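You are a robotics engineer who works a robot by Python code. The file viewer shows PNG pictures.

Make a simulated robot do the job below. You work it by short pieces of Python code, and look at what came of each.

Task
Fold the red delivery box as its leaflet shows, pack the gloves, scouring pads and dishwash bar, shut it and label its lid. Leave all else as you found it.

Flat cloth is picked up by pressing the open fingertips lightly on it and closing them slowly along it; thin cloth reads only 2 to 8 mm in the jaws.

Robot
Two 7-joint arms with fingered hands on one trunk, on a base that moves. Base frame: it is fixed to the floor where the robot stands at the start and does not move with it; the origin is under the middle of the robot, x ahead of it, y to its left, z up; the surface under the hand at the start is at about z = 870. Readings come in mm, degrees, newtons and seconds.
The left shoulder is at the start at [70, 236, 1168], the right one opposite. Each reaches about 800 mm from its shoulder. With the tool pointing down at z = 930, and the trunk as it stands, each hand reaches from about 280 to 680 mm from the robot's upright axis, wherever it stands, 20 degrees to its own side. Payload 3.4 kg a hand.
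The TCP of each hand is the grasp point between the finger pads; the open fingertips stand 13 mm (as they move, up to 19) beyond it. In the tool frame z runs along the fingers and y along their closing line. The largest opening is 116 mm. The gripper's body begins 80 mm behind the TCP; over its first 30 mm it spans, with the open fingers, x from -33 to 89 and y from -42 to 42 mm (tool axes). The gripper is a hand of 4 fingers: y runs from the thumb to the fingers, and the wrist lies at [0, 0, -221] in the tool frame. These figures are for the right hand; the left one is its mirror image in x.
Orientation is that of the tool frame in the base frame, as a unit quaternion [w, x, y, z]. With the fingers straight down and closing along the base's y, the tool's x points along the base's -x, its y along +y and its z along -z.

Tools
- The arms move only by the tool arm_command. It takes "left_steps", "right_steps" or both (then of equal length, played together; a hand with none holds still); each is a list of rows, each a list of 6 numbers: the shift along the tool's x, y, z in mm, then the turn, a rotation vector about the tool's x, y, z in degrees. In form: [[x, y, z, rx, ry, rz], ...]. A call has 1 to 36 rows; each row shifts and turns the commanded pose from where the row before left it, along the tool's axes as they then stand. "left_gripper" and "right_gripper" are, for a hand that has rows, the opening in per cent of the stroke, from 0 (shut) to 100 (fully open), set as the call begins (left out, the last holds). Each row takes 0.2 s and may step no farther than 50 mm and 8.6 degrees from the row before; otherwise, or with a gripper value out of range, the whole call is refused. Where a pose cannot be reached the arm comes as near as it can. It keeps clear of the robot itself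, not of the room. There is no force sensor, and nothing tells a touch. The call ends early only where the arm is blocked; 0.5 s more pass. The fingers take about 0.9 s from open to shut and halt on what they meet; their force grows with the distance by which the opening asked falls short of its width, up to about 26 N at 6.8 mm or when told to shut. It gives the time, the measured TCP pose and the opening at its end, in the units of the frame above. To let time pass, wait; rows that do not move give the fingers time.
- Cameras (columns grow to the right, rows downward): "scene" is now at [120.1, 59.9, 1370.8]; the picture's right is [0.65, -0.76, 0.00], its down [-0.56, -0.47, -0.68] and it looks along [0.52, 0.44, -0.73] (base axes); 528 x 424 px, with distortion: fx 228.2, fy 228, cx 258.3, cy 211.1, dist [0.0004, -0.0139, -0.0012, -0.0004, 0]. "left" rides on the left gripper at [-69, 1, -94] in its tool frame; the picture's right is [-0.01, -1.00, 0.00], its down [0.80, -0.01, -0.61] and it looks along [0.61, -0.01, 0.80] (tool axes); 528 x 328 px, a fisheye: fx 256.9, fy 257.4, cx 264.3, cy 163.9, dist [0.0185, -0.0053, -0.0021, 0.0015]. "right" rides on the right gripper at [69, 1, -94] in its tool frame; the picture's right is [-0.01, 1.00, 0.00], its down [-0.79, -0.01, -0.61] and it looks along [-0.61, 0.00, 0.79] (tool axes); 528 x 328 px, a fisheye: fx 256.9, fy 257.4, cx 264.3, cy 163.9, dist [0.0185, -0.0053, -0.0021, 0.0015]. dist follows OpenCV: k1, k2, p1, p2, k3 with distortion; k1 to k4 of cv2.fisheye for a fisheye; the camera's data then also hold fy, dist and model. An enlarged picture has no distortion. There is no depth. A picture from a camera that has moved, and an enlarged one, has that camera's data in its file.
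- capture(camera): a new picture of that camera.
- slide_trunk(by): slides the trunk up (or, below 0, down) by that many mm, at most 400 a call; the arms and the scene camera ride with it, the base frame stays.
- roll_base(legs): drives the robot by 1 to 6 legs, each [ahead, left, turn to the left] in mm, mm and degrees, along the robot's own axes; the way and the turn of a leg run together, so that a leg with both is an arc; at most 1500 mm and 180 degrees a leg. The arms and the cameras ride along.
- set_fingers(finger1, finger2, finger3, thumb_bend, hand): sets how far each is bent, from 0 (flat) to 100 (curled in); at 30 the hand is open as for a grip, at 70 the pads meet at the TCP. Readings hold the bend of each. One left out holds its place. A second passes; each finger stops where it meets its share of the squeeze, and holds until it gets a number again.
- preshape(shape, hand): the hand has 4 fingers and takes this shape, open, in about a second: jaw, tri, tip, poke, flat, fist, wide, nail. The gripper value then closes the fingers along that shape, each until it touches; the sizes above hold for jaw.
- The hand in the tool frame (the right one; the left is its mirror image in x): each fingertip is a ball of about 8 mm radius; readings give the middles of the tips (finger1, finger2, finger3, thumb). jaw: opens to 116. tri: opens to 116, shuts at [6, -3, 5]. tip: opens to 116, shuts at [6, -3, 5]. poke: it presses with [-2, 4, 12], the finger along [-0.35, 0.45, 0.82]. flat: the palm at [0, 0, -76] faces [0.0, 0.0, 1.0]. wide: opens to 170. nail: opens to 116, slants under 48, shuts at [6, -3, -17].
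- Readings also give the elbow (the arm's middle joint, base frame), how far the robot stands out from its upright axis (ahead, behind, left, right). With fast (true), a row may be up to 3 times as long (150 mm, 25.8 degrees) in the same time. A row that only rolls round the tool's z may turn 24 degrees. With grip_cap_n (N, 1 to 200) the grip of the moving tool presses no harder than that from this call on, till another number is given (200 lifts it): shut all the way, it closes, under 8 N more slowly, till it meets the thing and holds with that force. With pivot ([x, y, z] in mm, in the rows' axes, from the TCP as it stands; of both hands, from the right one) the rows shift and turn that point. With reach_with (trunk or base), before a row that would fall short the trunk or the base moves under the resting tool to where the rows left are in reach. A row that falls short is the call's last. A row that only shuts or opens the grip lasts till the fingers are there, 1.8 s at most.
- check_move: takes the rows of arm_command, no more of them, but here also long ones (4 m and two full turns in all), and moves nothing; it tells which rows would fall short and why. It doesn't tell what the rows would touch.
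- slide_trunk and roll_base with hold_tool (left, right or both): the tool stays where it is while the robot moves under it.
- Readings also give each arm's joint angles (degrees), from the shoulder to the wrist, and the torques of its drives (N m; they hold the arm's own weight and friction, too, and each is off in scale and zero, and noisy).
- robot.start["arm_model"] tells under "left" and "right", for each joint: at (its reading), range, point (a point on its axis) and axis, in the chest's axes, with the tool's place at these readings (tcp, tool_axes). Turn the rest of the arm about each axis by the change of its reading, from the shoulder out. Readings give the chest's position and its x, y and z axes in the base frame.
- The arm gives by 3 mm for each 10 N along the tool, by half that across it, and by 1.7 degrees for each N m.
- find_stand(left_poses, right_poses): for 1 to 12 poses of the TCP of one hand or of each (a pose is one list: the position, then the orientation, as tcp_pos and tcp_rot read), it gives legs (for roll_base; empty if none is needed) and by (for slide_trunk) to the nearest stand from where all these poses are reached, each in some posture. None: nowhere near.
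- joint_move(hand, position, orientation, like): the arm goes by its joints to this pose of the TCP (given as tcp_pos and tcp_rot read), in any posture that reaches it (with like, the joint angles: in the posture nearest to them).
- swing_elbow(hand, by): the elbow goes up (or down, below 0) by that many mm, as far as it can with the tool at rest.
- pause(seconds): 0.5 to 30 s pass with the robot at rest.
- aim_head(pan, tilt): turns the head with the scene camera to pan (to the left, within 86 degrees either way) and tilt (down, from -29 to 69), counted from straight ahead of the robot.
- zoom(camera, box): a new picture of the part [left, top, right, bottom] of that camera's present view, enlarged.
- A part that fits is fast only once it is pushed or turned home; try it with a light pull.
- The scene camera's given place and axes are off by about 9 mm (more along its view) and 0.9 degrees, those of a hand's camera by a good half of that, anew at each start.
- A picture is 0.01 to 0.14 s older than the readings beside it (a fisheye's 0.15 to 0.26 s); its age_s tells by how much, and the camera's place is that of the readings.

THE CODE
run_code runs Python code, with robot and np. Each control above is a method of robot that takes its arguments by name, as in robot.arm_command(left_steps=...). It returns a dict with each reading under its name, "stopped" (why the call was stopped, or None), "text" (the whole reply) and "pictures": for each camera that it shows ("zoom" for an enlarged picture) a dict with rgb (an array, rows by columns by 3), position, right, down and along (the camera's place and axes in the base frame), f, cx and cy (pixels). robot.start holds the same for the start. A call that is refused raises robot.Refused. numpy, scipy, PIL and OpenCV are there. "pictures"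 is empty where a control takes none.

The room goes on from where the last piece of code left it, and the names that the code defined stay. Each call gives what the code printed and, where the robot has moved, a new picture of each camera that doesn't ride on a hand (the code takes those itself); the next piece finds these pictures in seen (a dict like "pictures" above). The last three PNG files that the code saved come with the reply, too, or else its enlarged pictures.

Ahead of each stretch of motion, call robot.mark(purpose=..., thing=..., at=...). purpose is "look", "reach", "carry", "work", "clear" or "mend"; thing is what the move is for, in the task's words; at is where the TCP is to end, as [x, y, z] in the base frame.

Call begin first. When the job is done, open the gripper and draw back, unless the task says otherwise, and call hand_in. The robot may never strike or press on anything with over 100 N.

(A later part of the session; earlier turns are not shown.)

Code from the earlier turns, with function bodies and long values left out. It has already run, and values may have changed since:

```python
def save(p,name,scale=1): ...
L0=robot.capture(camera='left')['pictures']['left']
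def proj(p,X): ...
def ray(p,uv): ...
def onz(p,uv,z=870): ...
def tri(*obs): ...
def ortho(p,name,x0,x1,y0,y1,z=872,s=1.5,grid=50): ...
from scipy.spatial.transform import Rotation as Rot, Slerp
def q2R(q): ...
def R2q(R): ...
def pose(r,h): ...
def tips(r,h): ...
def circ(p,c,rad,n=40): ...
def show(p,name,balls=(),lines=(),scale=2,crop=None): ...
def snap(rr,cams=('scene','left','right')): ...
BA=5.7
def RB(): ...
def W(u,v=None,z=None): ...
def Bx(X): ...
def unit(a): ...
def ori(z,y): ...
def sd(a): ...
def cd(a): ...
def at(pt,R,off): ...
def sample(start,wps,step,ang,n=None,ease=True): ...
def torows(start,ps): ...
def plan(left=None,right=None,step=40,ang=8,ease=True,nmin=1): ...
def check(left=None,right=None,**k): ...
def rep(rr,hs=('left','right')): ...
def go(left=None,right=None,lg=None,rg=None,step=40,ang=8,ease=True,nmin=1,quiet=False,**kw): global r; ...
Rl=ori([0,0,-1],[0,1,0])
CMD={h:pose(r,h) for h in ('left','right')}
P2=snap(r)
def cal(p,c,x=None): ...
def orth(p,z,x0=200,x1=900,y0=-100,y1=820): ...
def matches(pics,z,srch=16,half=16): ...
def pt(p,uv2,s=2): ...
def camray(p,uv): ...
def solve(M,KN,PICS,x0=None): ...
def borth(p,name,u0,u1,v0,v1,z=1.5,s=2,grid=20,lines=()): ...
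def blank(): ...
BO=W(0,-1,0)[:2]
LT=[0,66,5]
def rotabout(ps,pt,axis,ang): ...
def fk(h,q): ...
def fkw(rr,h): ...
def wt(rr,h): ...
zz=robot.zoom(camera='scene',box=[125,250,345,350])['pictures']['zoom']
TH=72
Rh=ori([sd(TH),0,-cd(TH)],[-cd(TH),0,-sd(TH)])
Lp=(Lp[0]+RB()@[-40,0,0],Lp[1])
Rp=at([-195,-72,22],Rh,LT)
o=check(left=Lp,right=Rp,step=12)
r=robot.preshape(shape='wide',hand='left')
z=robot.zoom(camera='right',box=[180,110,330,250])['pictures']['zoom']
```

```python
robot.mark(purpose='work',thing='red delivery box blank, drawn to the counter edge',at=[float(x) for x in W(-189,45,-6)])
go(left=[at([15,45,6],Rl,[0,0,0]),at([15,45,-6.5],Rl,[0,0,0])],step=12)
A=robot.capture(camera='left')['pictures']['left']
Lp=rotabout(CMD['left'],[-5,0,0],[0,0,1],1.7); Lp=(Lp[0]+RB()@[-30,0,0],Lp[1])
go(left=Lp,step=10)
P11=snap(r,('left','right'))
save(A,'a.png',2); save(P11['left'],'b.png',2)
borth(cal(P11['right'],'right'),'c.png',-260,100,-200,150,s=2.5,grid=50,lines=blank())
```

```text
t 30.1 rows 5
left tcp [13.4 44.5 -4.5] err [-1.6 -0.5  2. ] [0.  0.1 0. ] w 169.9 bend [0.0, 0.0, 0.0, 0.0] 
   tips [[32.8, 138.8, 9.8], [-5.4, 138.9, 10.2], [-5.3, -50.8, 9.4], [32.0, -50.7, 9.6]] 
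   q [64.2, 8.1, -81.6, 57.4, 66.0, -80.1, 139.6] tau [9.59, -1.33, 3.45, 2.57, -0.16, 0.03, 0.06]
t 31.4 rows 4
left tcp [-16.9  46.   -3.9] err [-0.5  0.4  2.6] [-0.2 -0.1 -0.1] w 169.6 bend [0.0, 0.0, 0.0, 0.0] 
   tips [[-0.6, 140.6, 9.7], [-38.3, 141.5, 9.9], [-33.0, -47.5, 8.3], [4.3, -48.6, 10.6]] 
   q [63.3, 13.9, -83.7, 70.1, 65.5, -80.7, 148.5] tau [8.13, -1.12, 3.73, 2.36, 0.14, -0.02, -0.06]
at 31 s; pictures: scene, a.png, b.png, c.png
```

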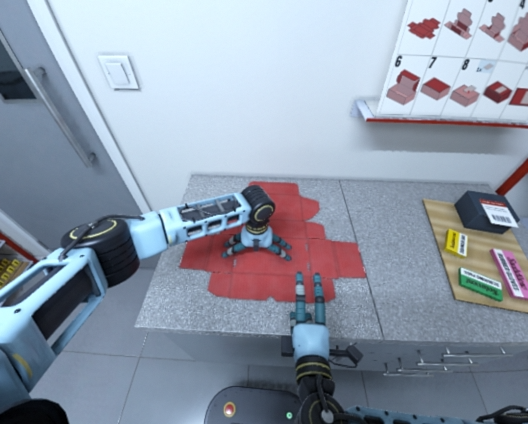

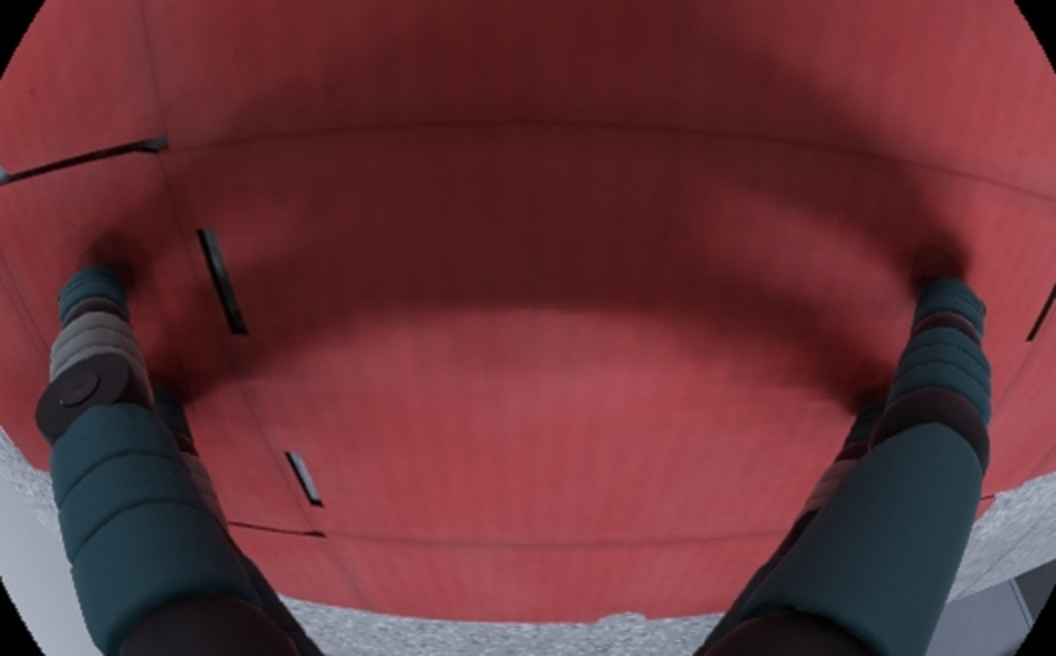

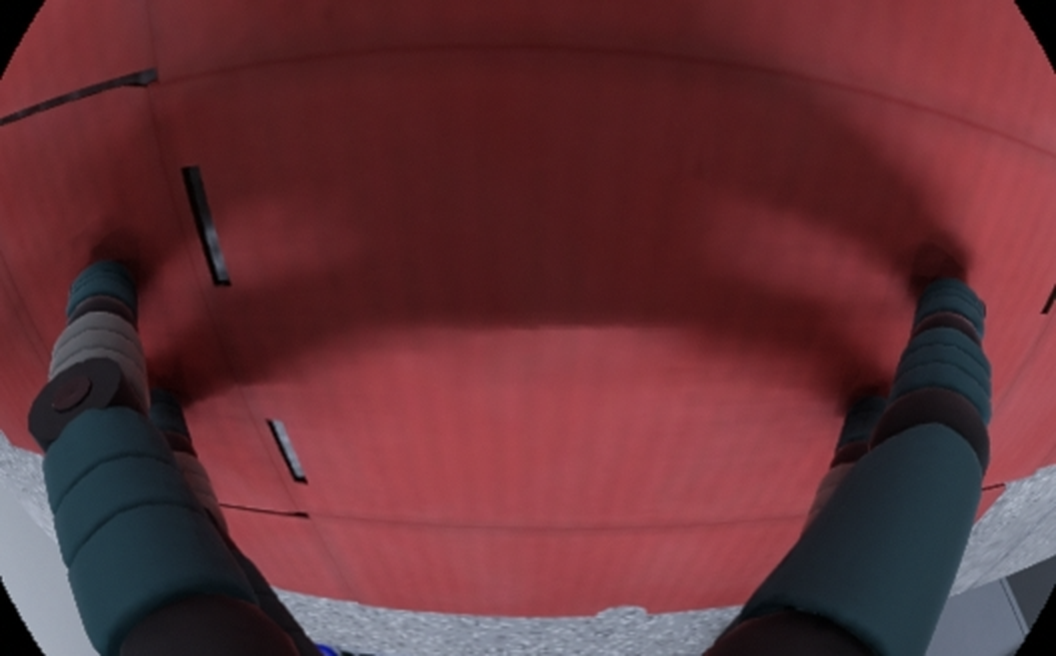

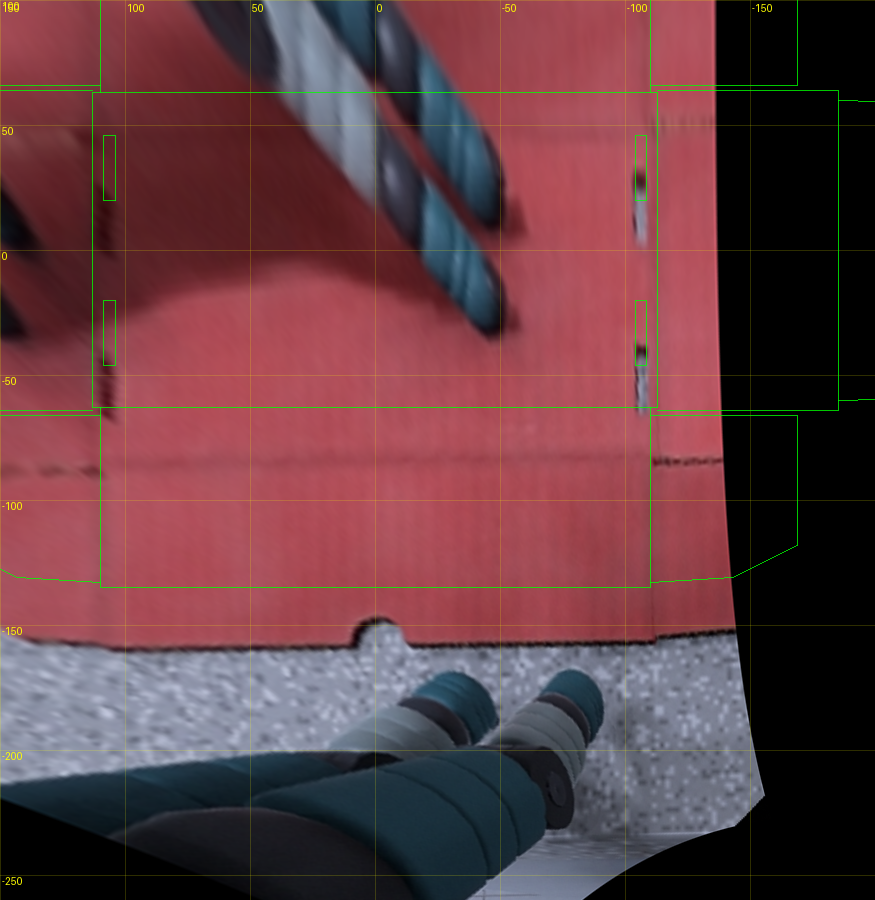

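```python
go(left=(CMD['left'][0]+[0,0,-1.5],CMD['left'][1]),quiet=True)
def basemove(legs,**k):
    global r
    b0=np.array(r['robot x, y, heading']); pre={h:pose(r,h) for h in CMD}
    r=robot.roll_base(legs=legs,**k); b1=np.array(r['robot x, y, heading'])
    Q=Rot.from_euler('z',b1[2]-b0[2],degrees=True).as_matrix()
    hold=k.get('hold_tool')
    for h in CMD:
        if hold in (h,'both'): continue
        CMD[h]=(np.array([b1[0],b1[1],0])+Q@(CMD[h][0]-np.array([b0[0],b0[1],0])),Q@CMD[h][1])
    print('base',b1,'stopped',r['stopped'],'t',r['clock']); rep(r)
basemove([[-170,0,0]])
P12=snap(r)
save(P12['left'],'b.png',2)
zz=robot.zoom(camera='scene',box=[160,160,380,320])['pictures']['zoom']
borth(cal(zz,'scene'),'c.png',-330,260,-290,290,s=2,grid=50)
```

```text
base [-194.6  393.2    5.9] stopped None t 34.7
left tcp [-187.3   46.5   -4.6] err [ 1.5 -1.5  3.4] [-0.5 -0.2 -0.1] w 167.7 bend [0.0, 0.0, 0.0, 6.0] 
   tips [[-170.5, 141.0, 9.1], [-208.6, 142.1, 8.7], [-203.5, -48.3, 8.7], [-165.3, -45.7, 8.0]] 
   q [63.2, 13.8, -83.6, 69.9, 65.6, -80.4, 148.1] tau [7.4, 0.19, 2.69, 1.9, -0.12, -0.3, 0.11]
right tcp [-350.6  -72.7   86.7] err [ 1.4 -3.4  0.4] [-0.  -0.1  0.4] w 116.1 bend [30.0, 30.0, 30.0, 30.0] 
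   tips [[-365.7, -91.7, 22.4], [-366.9, -53.7, 22.2], [-325.2, -53.8, 147.4], [-325.3, -90.9, 147.7]] 
   q [7.3, 38.7, -84.5, 131.0, -61.2, -87.1, -94.1] tau [2.67, 1.63, 3.26, 4.79, -0.94, 0.13, 0.12]
at 35 s; pictures: scene, b.png, c.png
```

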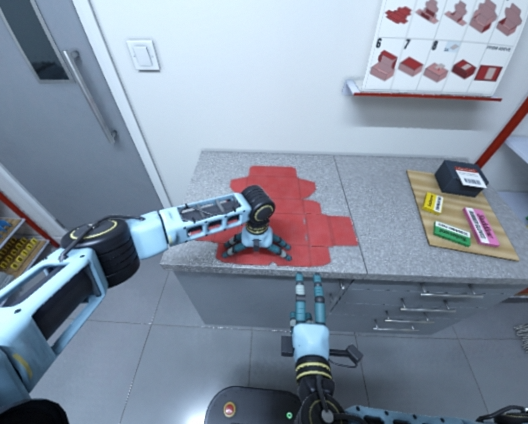

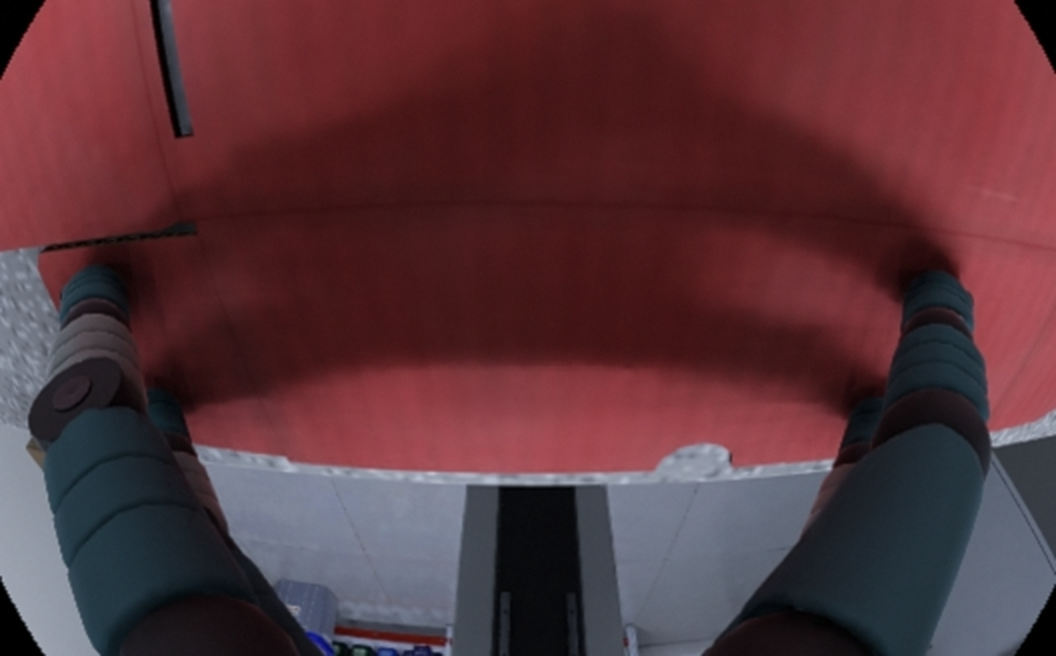

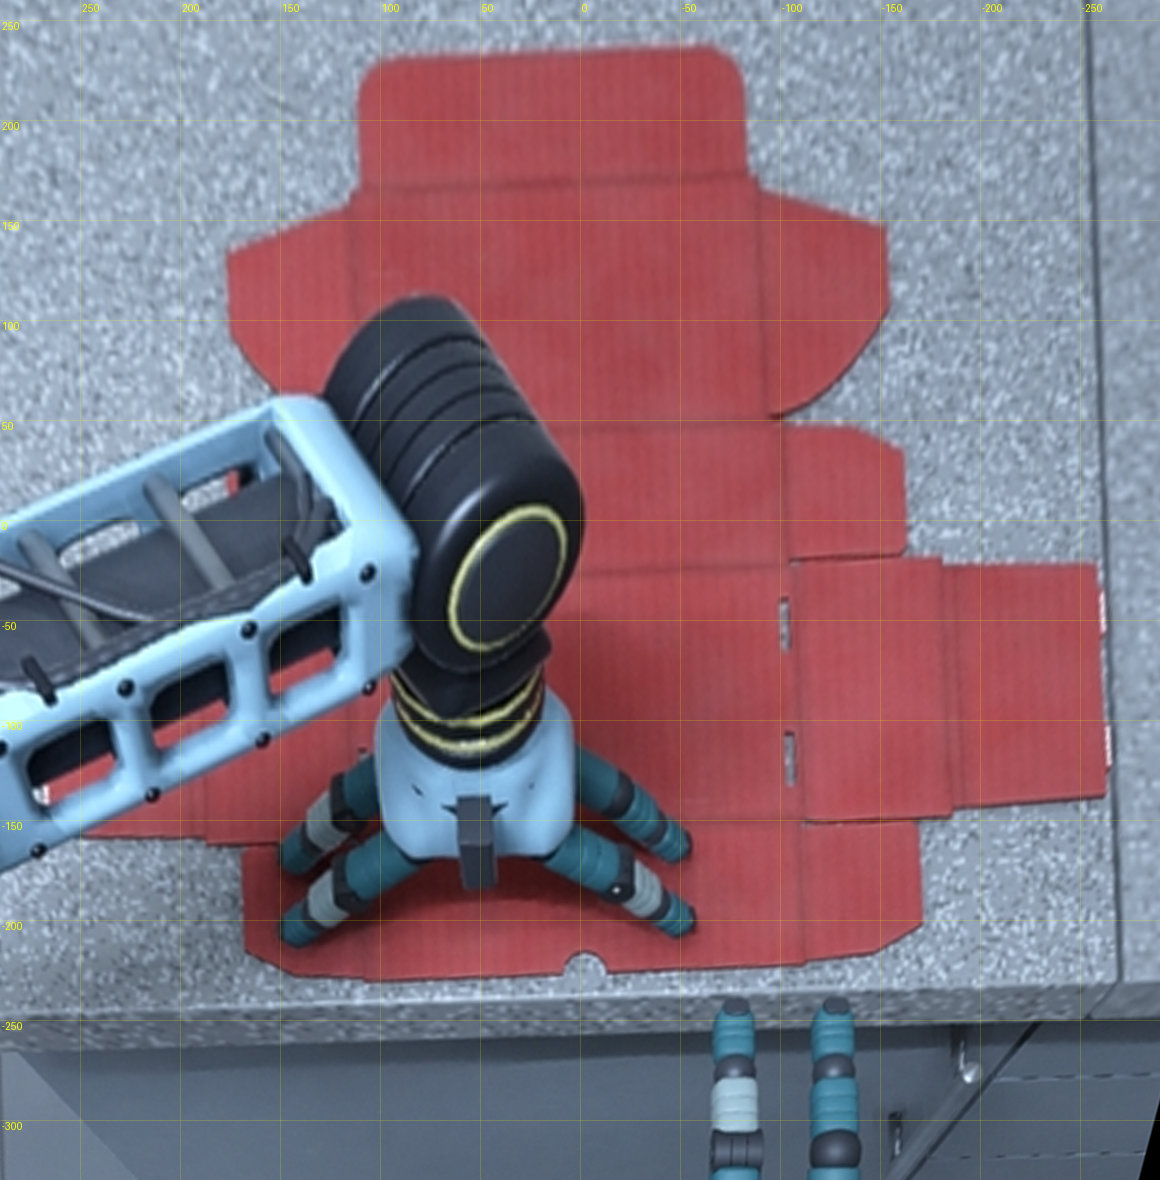

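```python
Rl=CMD['left'][1]
TH=82
Rh=ori([sd(TH),0,-cd(TH)],[-cd(TH),0,-sd(TH)]); Rh=Rot.from_euler('z',1.7,degrees=True).as_matrix()@Rh
Lw=[at([-186,48,6],Rl,[0,0,0]),at([-116,48,6],Rl,[0,0,0]),at([-114,48,-8],Rl,[0,0,0])]
Rp=at([-300,-72,0],Rh,[0,0,5])
o=check(left=Lw,right=Rp,step=16)
robot.mark(purpose='work',thing='red delivery box blank, drawn over the counter edge',at=[float(x) for x in W(-214,48,-8)])
if 'short' not in o['text']:
    go(left=Lw,right=Rp,step=16,rg=40)
    go(left=at([-214,45,-8],Rl,[0,0,0]),step=9)
    P13=snap(r)
    save(P13['right'],'b.png',2)
    zz=robot.zoom(camera='scene',box=[160,160,380,320])['pictures']['zoom']
    borth(cal(zz,'scene'),'c.png',-330,260,-290,290,s=2,grid=50)
```

```text
8 rows: every row is in reach
left fingertips at the last pose, as now bent (base frame): [[385.0, 582.0, 880.0], [348.0, 578.0, 880.0], [371.0, 390.0, 880.0], [409.0, 396.0, 879.0]]
right fingertips at the last pose, as now bent (base frame): [[200.0, 327.0, 807.0], [195.0, 364.0, 806.0], [213.0, 367.0, 937.0], [218.0, 329.0, 937.0]]
t 37.3 rows 8
left tcp [-111.5   45.7   -3.1] err [ 2.5 -2.3  4.9] [-0.  -0.2 -0.1] w 168.9 bend [0.0, 0.0, 0.0, 0.0] 
   tips [[-94.7, 139.3, 9.7], [-133.5, 138.1, 9.1], [-128.2, -48.9, 11.0], [-90.3, -48.3, 11.1]] 
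   q [67.4, -4.2, -79.5, 31.1, 67.9, -76.7, 127.3] tau [10.37, -2.96, 2.28, 2.33, 0.22, 0.14, -0.04]
right tcp [-304.   -75.7    2.2] err [ 1.  -3.6  1.5] [-0.3 -0.1  0.3] w 46.8 bend [54.0, 54.0, 54.0, 54.0] 
   tips [[-302.9, -96.0, -29.1], [-303.6, -57.2, -29.3], [-295.8, -55.4, 31.2], [-295.4, -94.3, 33.0]] 
   q [10.3, 33.7, -84.9, 103.2, -72.0, -77.2, -72.4] tau [3.48, 1.73, 3.53, 4.27, -0.87, -0.17, 0.1]
t 40.7 rows 14
left tcp [-212.4   43.4   -4.6] err [ 1.6 -1.6  3.4] [-0.2 -0.1 -0.2] w 170.1 bend [0.0, 0.0, 0.0, 0.0] 
   tips [[-195.3, 139.6, 10.0], [-233.2, 137.5, 8.9], [-229.3, -51.1, 10.0], [-191.4, -50.6, 9.9]] 
   q [61.7, 16.5, -83.8, 77.7, 63.8, -82.0, 153.0] tau [9.17, -0.49, 5.31, 3.0, 0.06, -0.06, 0.11]
at 41 s; pictures: scene, b.png, c.png
```

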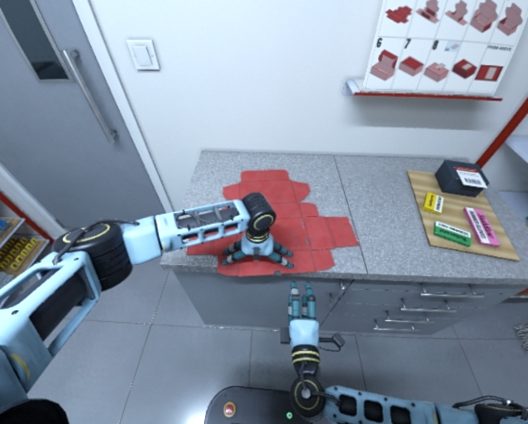

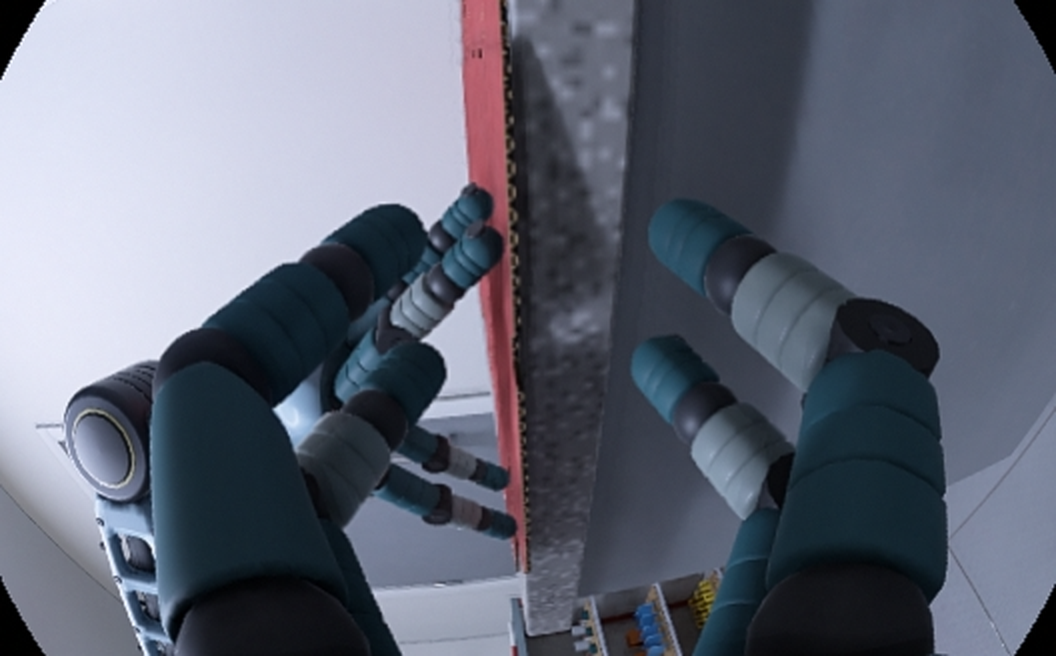

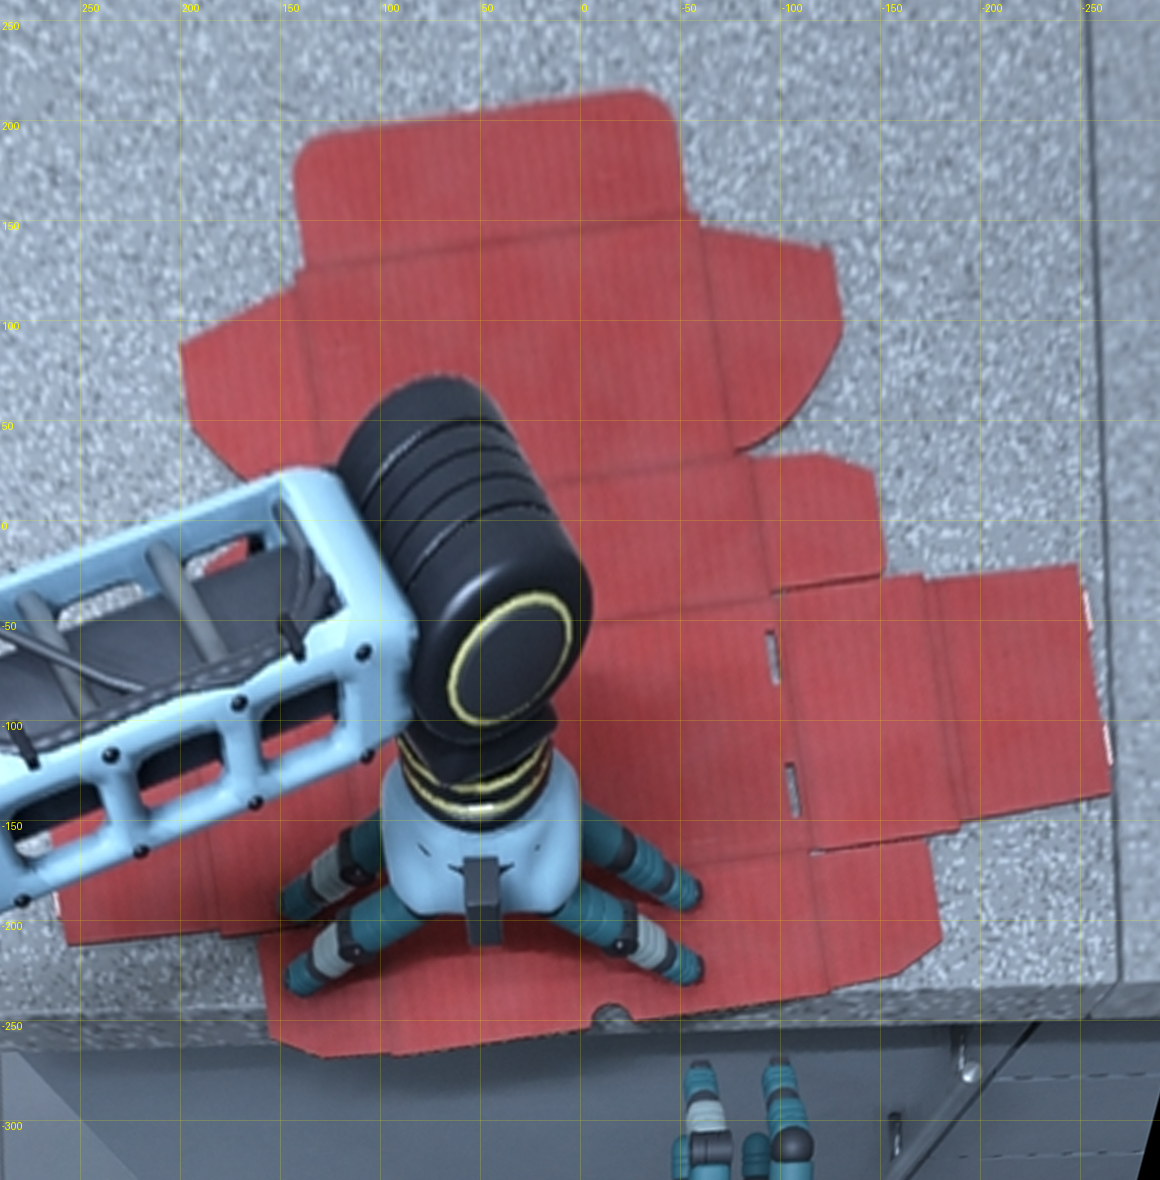

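```python
CMD['right']=(CMD['right'][0]+RB()@[0.5,-3,1.2],CMD['right'][1])
CMD['left']=(CMD['left'][0]+RB()@[1.5,-1.7,0.3],CMD['left'][1])
def setbox(u,v,yaw):
    global BO,BA
    BO=W(u,v,0)[:2]; BA=BA+yaw
C0=(W(-237,0,0)[:2].copy(),7.4)   # counter edge point and heading
GOAL=(W(-209,0,0)[:2].copy(),7.4)
setbox(-117.3,4.4,8.1)
borth(cal(zz,'scene'),'c.png',-160,340,-290,290,s=2,grid=50,lines=blank())
borth(cal(P13['left'],'left'),'b.png',-160,40,-150,250,s=2.5,grid=50,lines=blank())
def tilt(th): return ori([sd(th),0,-cd(th)],[-cd(th),0,-sd(th)])
Rp0=at([-160,85,1.5],tilt(80),[0,0,5]); Rp1=at([-125,85,1.5],tilt(80),[0,0,5])
NOW=(BO.copy(),BA); BO,BA=GOAL[0].copy(),GOAL[1]
Rp2=at([-125,85,2.5],tilt(70),[0,0,5])
Lh=at([18,75,20],ori([0,0,-1],[0,1,0]),[0,0,0])
BO,BA=NOW
check(left=[(CMD['left'][0]+[0,0,15],CMD['left'][1]),Lh],right=[Rp0,Rp1,Rp2])
```

```text
8 rows: every row is in reach
left fingertips at the last pose, as now bent (base frame): [[302.0, 605.0, 908.0], [264.0, 598.0, 907.0], [288.0, 411.0, 908.0], [326.0, 416.0, 909.0]]
right fingertips at the last pose, as now bent (base frame): [[145.0, 478.0, 844.0], [140.0, 516.0, 844.0], [161.0, 519.0, 902.0], [165.0, 481.0, 903.0]]
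at 41 s; pictures: scene, c.png, b.png
```

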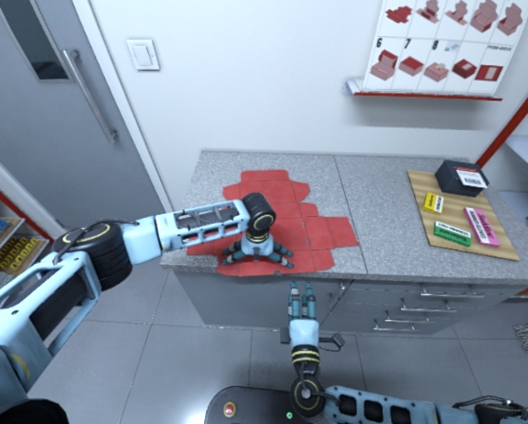

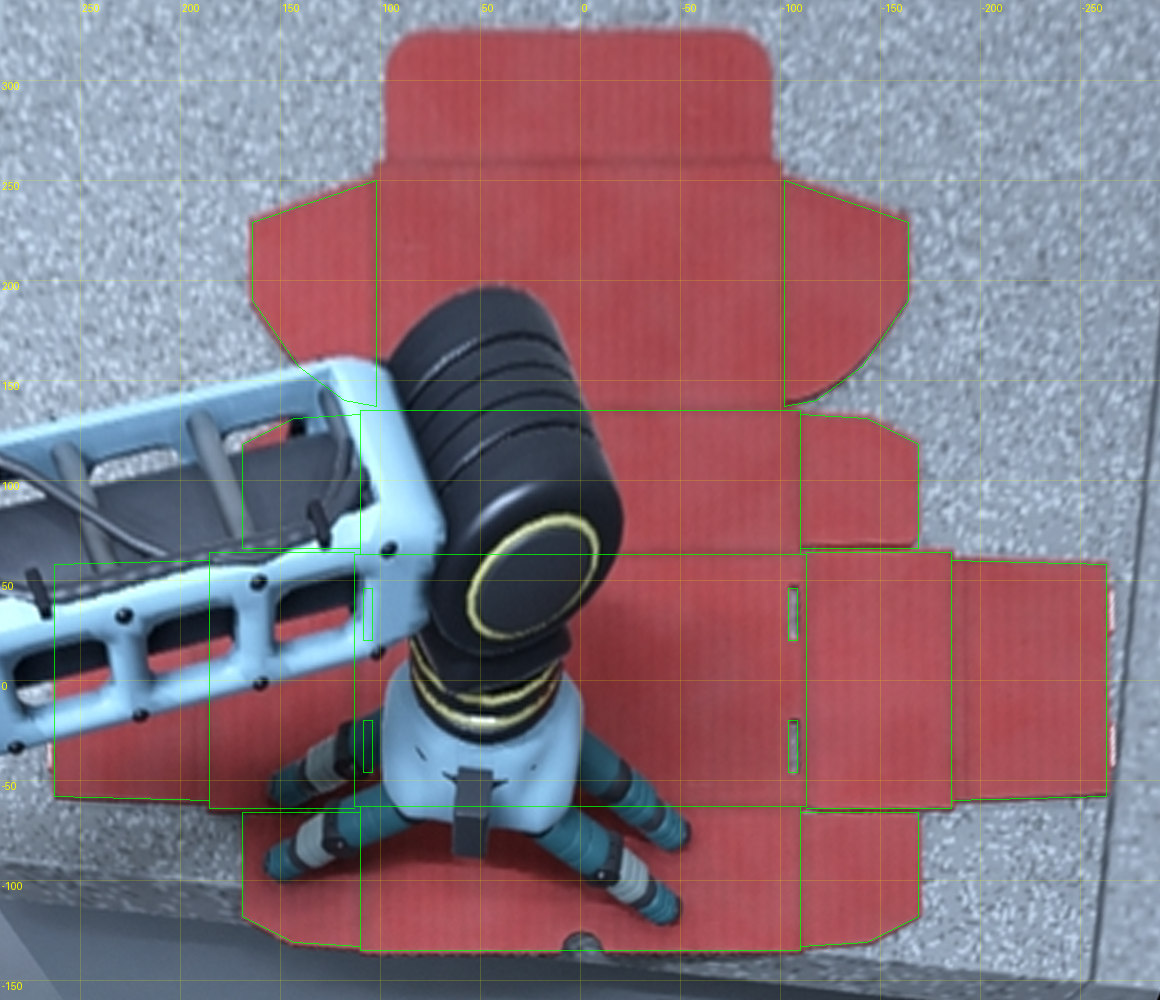

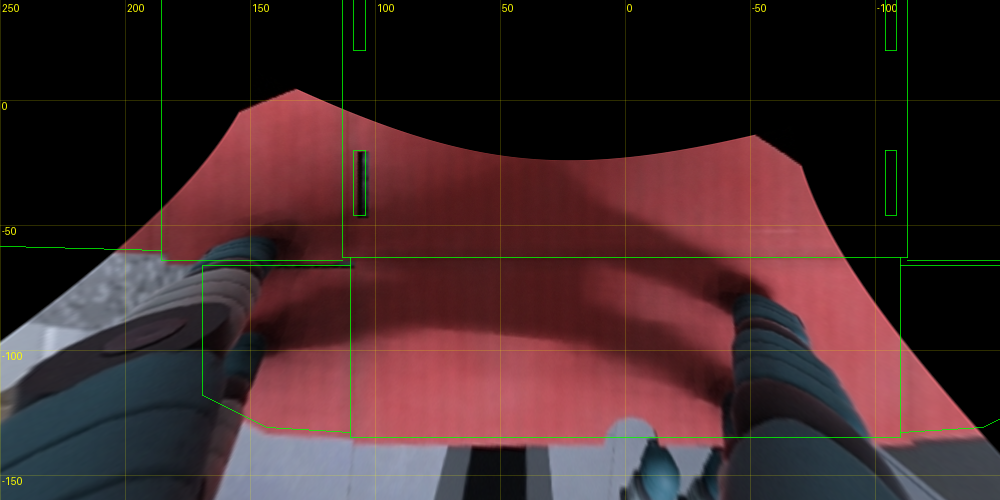

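```python
NOW=(BO.copy(),BA); BO,BA=GOAL[0].copy(),GOAL[1]; setbox(0,8,0); GOAL=(BO.copy(),BA)
Rp2=at([-125,85,2.5],tilt(74),[0,0,5])
Lh=at([18,72,18],ori([0,0,-1],[0,1,0]),[0,0,0])
BO,BA=NOW
robot.mark(purpose='reach',thing='front flap of the red delivery box',at=[float(x) for x in Rp1[0]])
go(left=[(CMD['left'][0]+[0,0,18],CMD['left'][1]),Lh],right=[Rp0,Rp1],step=30)
A=robot.capture(camera='right')['pictures']['right']; save(A,'a.png',2)
def grip(h,val,**k):
    global r
    r=robot.arm_command(**{h+'_steps':[[0]*6],h+'_gripper':val},**k); rep(r,[h])
grip('right',0)
A=robot.capture(camera='right')['pictures']['right']; save(A,'b.png',2)
```

```text
t 43.4 rows 8
left tcp [-65.   86.1  21.3] err [-0.4 -0.   3.3] [-0.4 -0.1 -0.1] w 170.1 bend [0.0, 0.0, 0.0, 0.0] 
   tips [[-35.0, 178.0, 34.8], [-72.8, 182.1, 34.6], [-94.7, -5.2, 36.0], [-57.1, -9.9, 36.0]] 
   q [64.4, 22.1, -82.2, 80.1, 67.0, -83.5, 149.1] tau [9.74, -0.99, 5.71, 2.82, -0.06, 0.01, 0.05]
right tcp [-128.5   84.8    2.7] err [ 1.4 -0.2  0.3] [-0.3 -0.3  0.3] w 46.8 bend [54.0, 54.0, 54.0, 54.0] 
   tips [[-129.0, 64.5, -28.6], [-128.6, 103.3, -28.8], [-118.8, 104.8, 31.4], [-119.5, 65.9, 33.2]] 
   q [16.7, 9.4, -83.7, 83.7, -66.2, -69.3, -79.9] tau [4.82, -2.26, 3.57, 4.64, -0.97, -0.02, 0.15]
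right tcp [-128.4   84.5    2.5] err [ 1.5 -0.5  0.1] [-0.3 -0.1  0.4] w 0.0 bend [71.0, 71.0, 71.0, 73.0] 
   tips [[-123.7, 65.5, -5.0], [-124.5, 102.9, -2.8], [-123.0, 104.2, 9.1], [-124.5, 65.2, 9.5]] 
   q [16.7, 9.4, -83.7, 83.7, -66.2, -69.3, -79.8] tau [5.55, -2.2, 3.51, 4.53, -0.9, -0.06, 0.12]
at 46 s; pictures: scene, a.png, b.png
```

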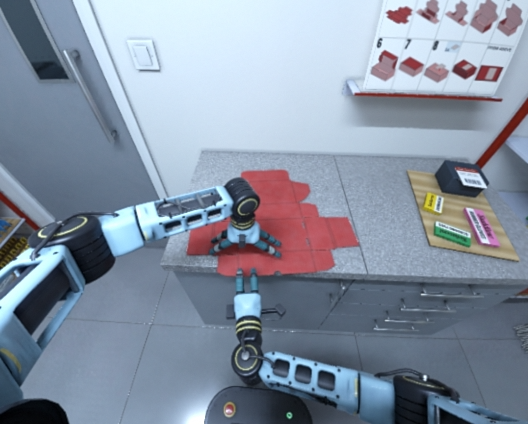

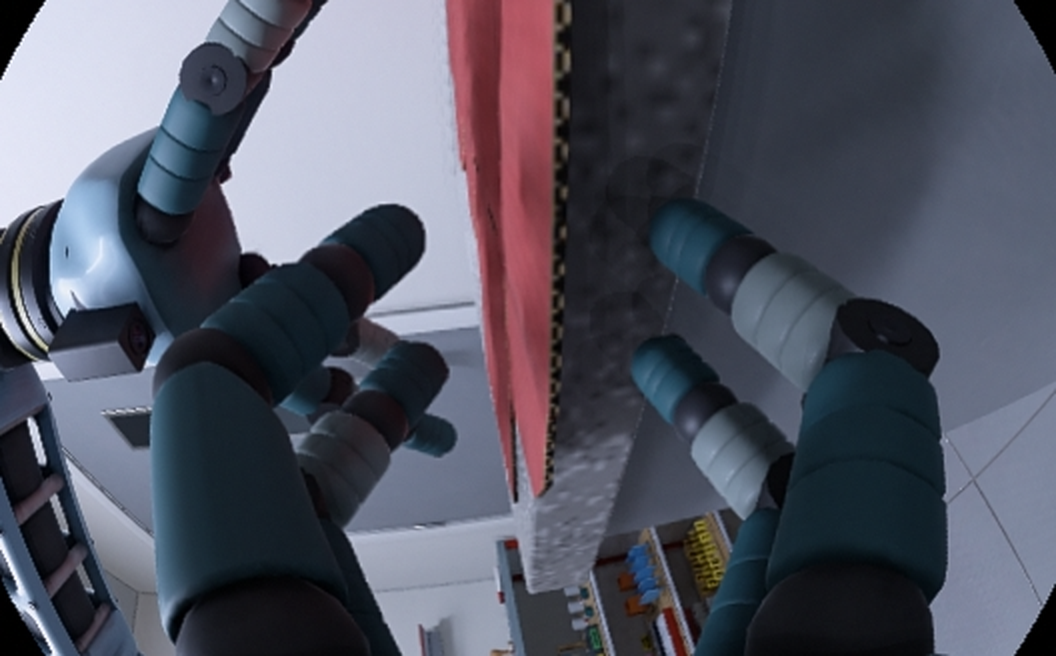

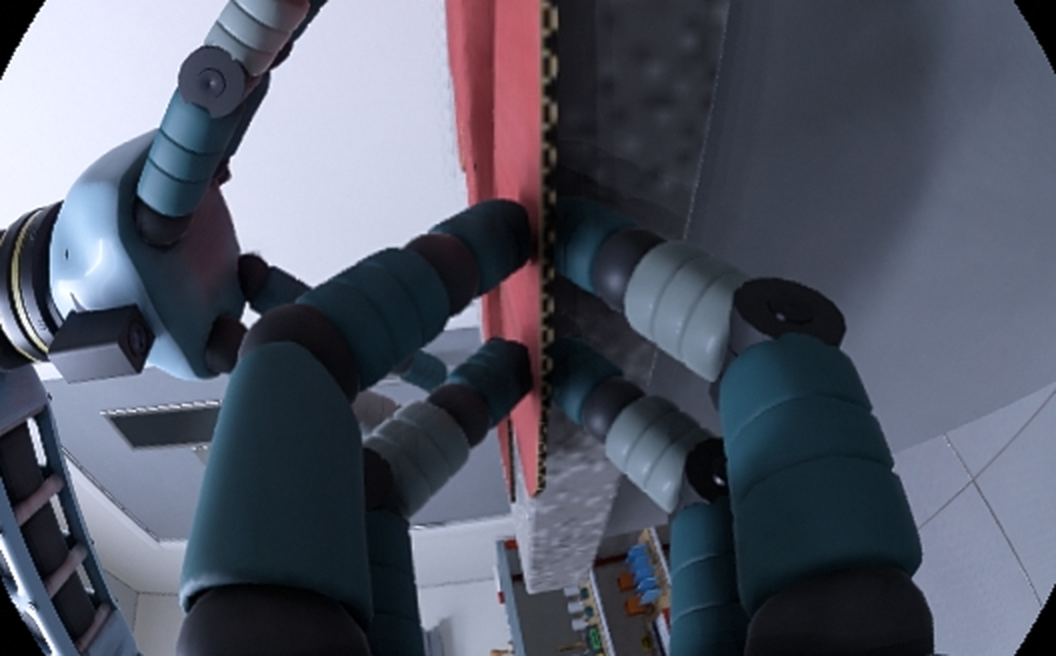

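```python
BO,BA=GOAL[0].copy(),GOAL[1]
Rp2=at([-125,85,2],tilt(79),[0,0,5])
o=check(right=Rp2,step=18)
robot.mark(purpose='work',thing='red delivery box blank, drawn over the counter edge',at=[float(x) for x in Rp2[0]])
if 'short' not in o['text']:
    go(right=Rp2,step=18)
    P14=snap(r)
    save(P14['right'],'a.png',2)
    zz=robot.zoom(camera='scene',box=[160,160,380,320])['pictures']['zoom']
    borth(cal(zz,'scene'),'c.png',-160,340,-290,290,s=2,grid=50,lines=blank())
    borth(cal(P14['left'],'left'),'b.png',-160,80,-150,250,s=2.5,grid=50,lines=blank())
```

```text
6 rows: every row is in reach
right fingertips at the last pose, as now bent (base frame): [[153.0, 487.0, 867.0], [149.0, 525.0, 867.0], [150.0, 525.0, 879.0], [154.0, 487.0, 880.0]]
t 47.4 rows 6
right tcp [-127.8   83.9    3.5] err [ 2.1 -1.1  0.5] [-0.2  0.   0.6] w 0.0 bend [71.0, 71.0, 71.0, 73.0] 
   tips [[-123.1, 64.9, -4.1], [-124.1, 102.3, -1.8], [-122.4, 103.6, 10.1], [-123.6, 64.5, 10.3]] 
   q [8.5, 3.0, -88.4, 82.6, -71.5, -82.9, -81.3] tau [2.36, -4.37, 2.35, 4.46, -0.95, -0.12, 0.16]
at 47 s; pictures: scene, a.png, c.png, b.png
```

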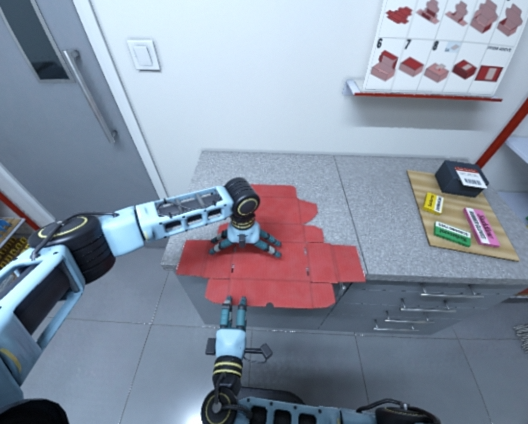

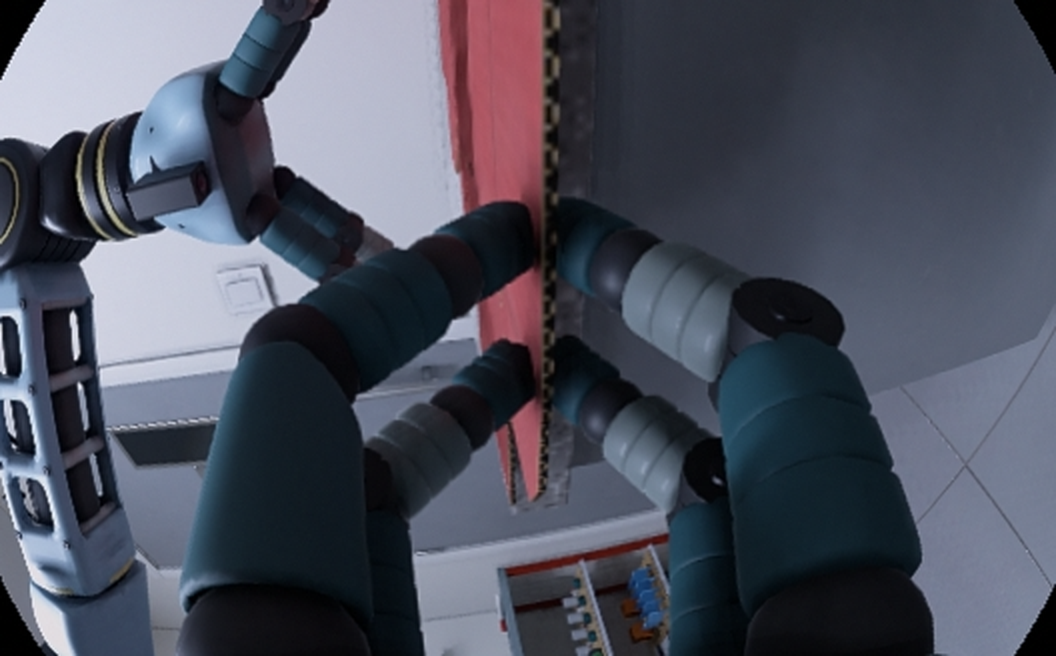

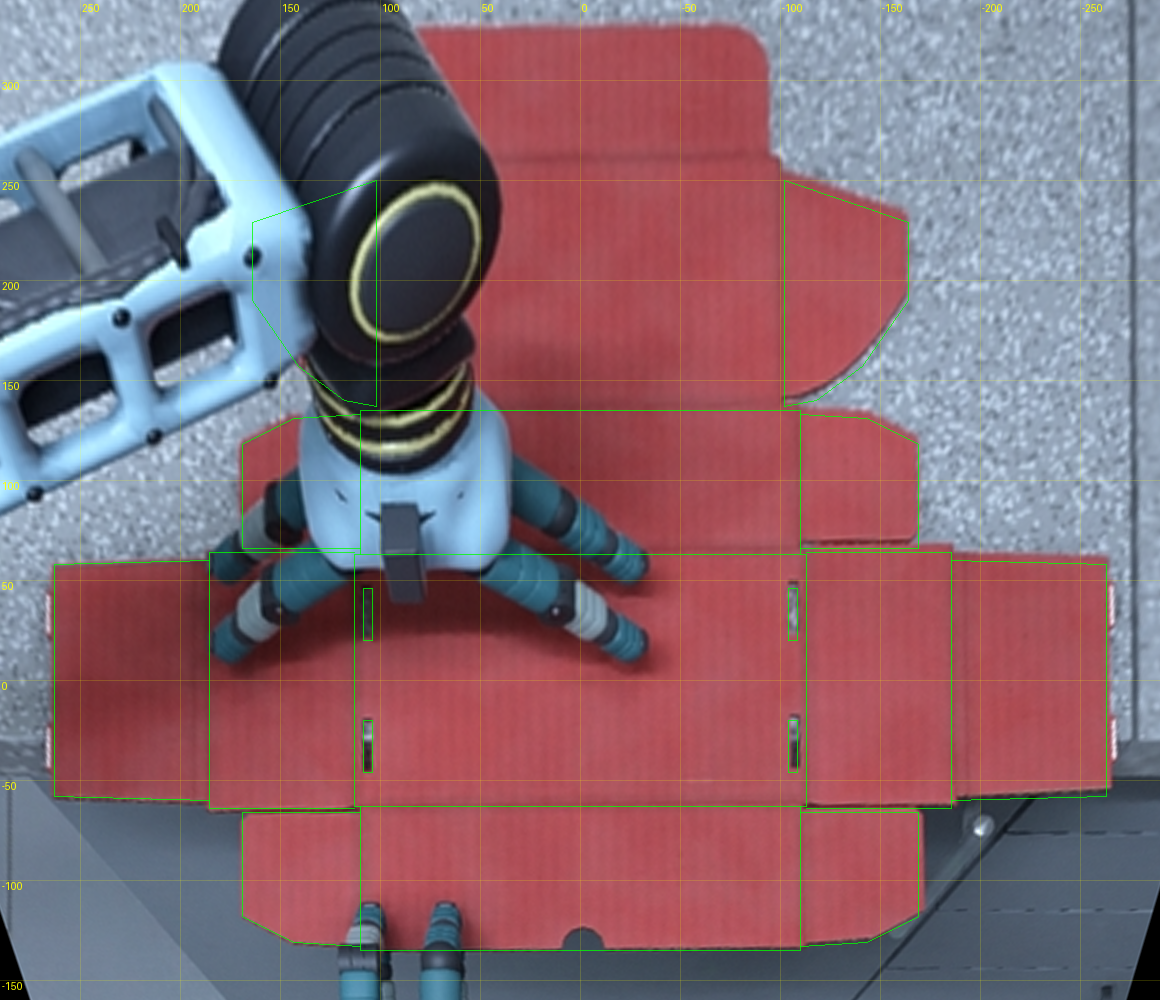

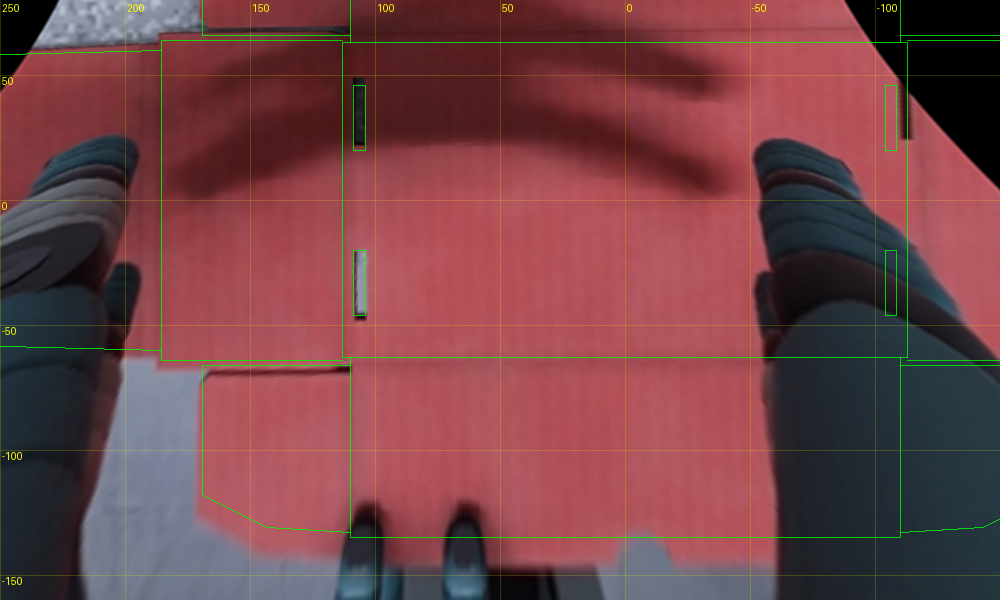

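```python
setbox(1,0,0.3)
Rl=ori([0,0,-1],[0,1,0])
robot.mark(purpose='reach',thing='front wall of the red delivery box',at=[float(x) for x in W(-115,-75,12)])
go(left=at([20,72,-6.5],Rl,[0,0,0]),step=10)
LF=[0,31,5]
go(right=[at([-125,85,2],tilt(79),[0,0,5])],rg=40,nmin=2,quiet=True)
go(right=[at([-130,40,-18],tilt(80),LF),at([-113,-75,-12],tilt(80),LF)],step=35)
A=robot.capture(camera='right')['pictures']['right']; save(A,'a.png',2)
def wallpt(phi,rho,v,off=9):  # ball centre on the outer face of the front wall
    return [-63-rho*cd(phi)-off*sd(phi),v,1+rho*sd(phi)-off*cd(phi)]
ws=[at(wallpt(a,50,-75),tilt(80),LF) for a in np.arange(0,116,11.5)]
check(right=ws,step=12)
```

```text
t 48.6 rows 3
left tcp [20.6 71.8 -2.6] err [ 0.6 -0.2  3.9] [-0.3  0.1  0.1] w 170.2 bend [0.0, 0.0, 0.0, 0.0] 
   tips [[39.9, 166.6, 10.8], [1.9, 166.3, 10.8], [1.5, -22.3, 12.2], [39.4, -22.6, 12.0]] 
   q [62.4, 20.4, -82.8, 75.8, 65.7, -80.9, 147.8] tau [9.75, -1.1, 5.11, 2.57, -0.1, 0.03, 0.05]
t 51.8 rows 6
right tcp [-109.9  -75.7   19.8] err [ 2.7 -0.7  0.4] [-0.   0.1  0.4] w 46.4 bend [54.0, 54.0, 54.0, 54.0] 
   tips [[-109.9, -95.4, -11.8], [-110.8, -56.8, -13.4], [-99.1, -56.7, 50.3], [-100.2, -94.0, 49.6]] 
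   q [10.2, 35.7, -86.0, 110.0, -69.5, -79.0, -77.0] tau [3.43, 1.1, 3.5, 4.34, -0.94, -0.11, 0.1]
11 rows: every row is in reach
right fingertips at the last pose, as now bent (base frame): [[252.0, 339.0, 921.0], [246.0, 377.0, 920.0], [257.0, 378.0, 982.0], [261.0, 340.0, 983.0]]
at 52 s; pictures: scene, a.png
```

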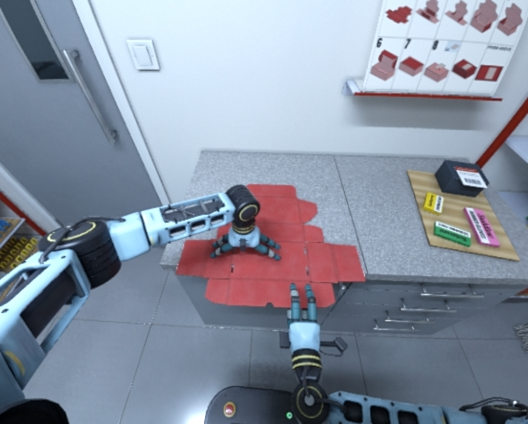

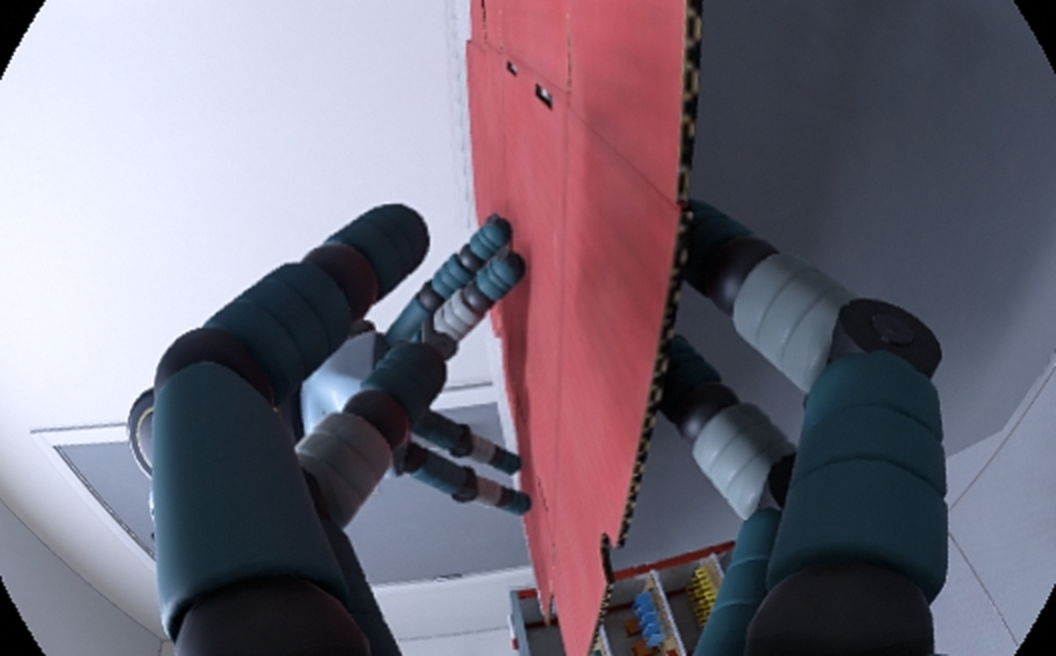

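```python
CMD['left']=(CMD['left'][0]+[0,0,3.0],CMD['left'][1])
CMD['right']=(CMD['right'][0]+RB()@[2.2,-0.7,0.4],CMD['right'][1])
robot.mark(purpose='work',thing='front wall of the red delivery box',at=[float(x) for x in ws[-1][0]])
go(left=[at([20,72,-6.5],Rl,[0,0,0])],quiet=True)
go(right=ws,step=12); print(wt(r,'right')); rep(r,['left'])
P15=snap(r)
save(P15['right'],'a.png',2); save(P15['left'],'b.png',2)
zz=robot.zoom(camera='scene',box=[170,200,370,330])['pictures']['zoom']; save(zz,'c.png',2)
```

```text
t 55.1 rows 11
right tcp [-50.  -75.   81.7] err [-0.5  0.   0.2] [-0.3  0.   0.4] w 46.0 bend [55.0, 54.0, 54.0, 54.0] 
   tips [[-50.7, -94.5, 51.2], [-50.2, -55.8, 50.1], [-39.3, -55.8, 112.1], [-40.4, -93.2, 111.6]] 
   q [16.1, 36.6, -78.4, 118.2, -57.9, -75.1, -88.1] tau [6.98, 0.19, 5.55, 5.33, -1.59, 0.45, 0.23]
(array([-0.75,  0.43]), array([ 0.11,  0.71, -0.48]))
left tcp [19.4 71.6 -3.6] err [-0.6 -0.4  2.9] [-0.2  0.2  0.2] w 168.8 bend [0.0, 0.0, 0.0, 0.0] 
   tips [[38.6, 166.4, 10.0], [0.2, 164.8, 8.4], [1.0, -20.2, 9.2], [38.9, -22.5, 10.5]] 
   q [62.4, 20.3, -82.7, 75.5, 65.7, -81.0, 147.7] tau [7.4, -1.24, 3.51, 3.3, 0.26, 0.06, -0.06]
at 55 s; pictures: scene, a.png, b.png, c.png
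```

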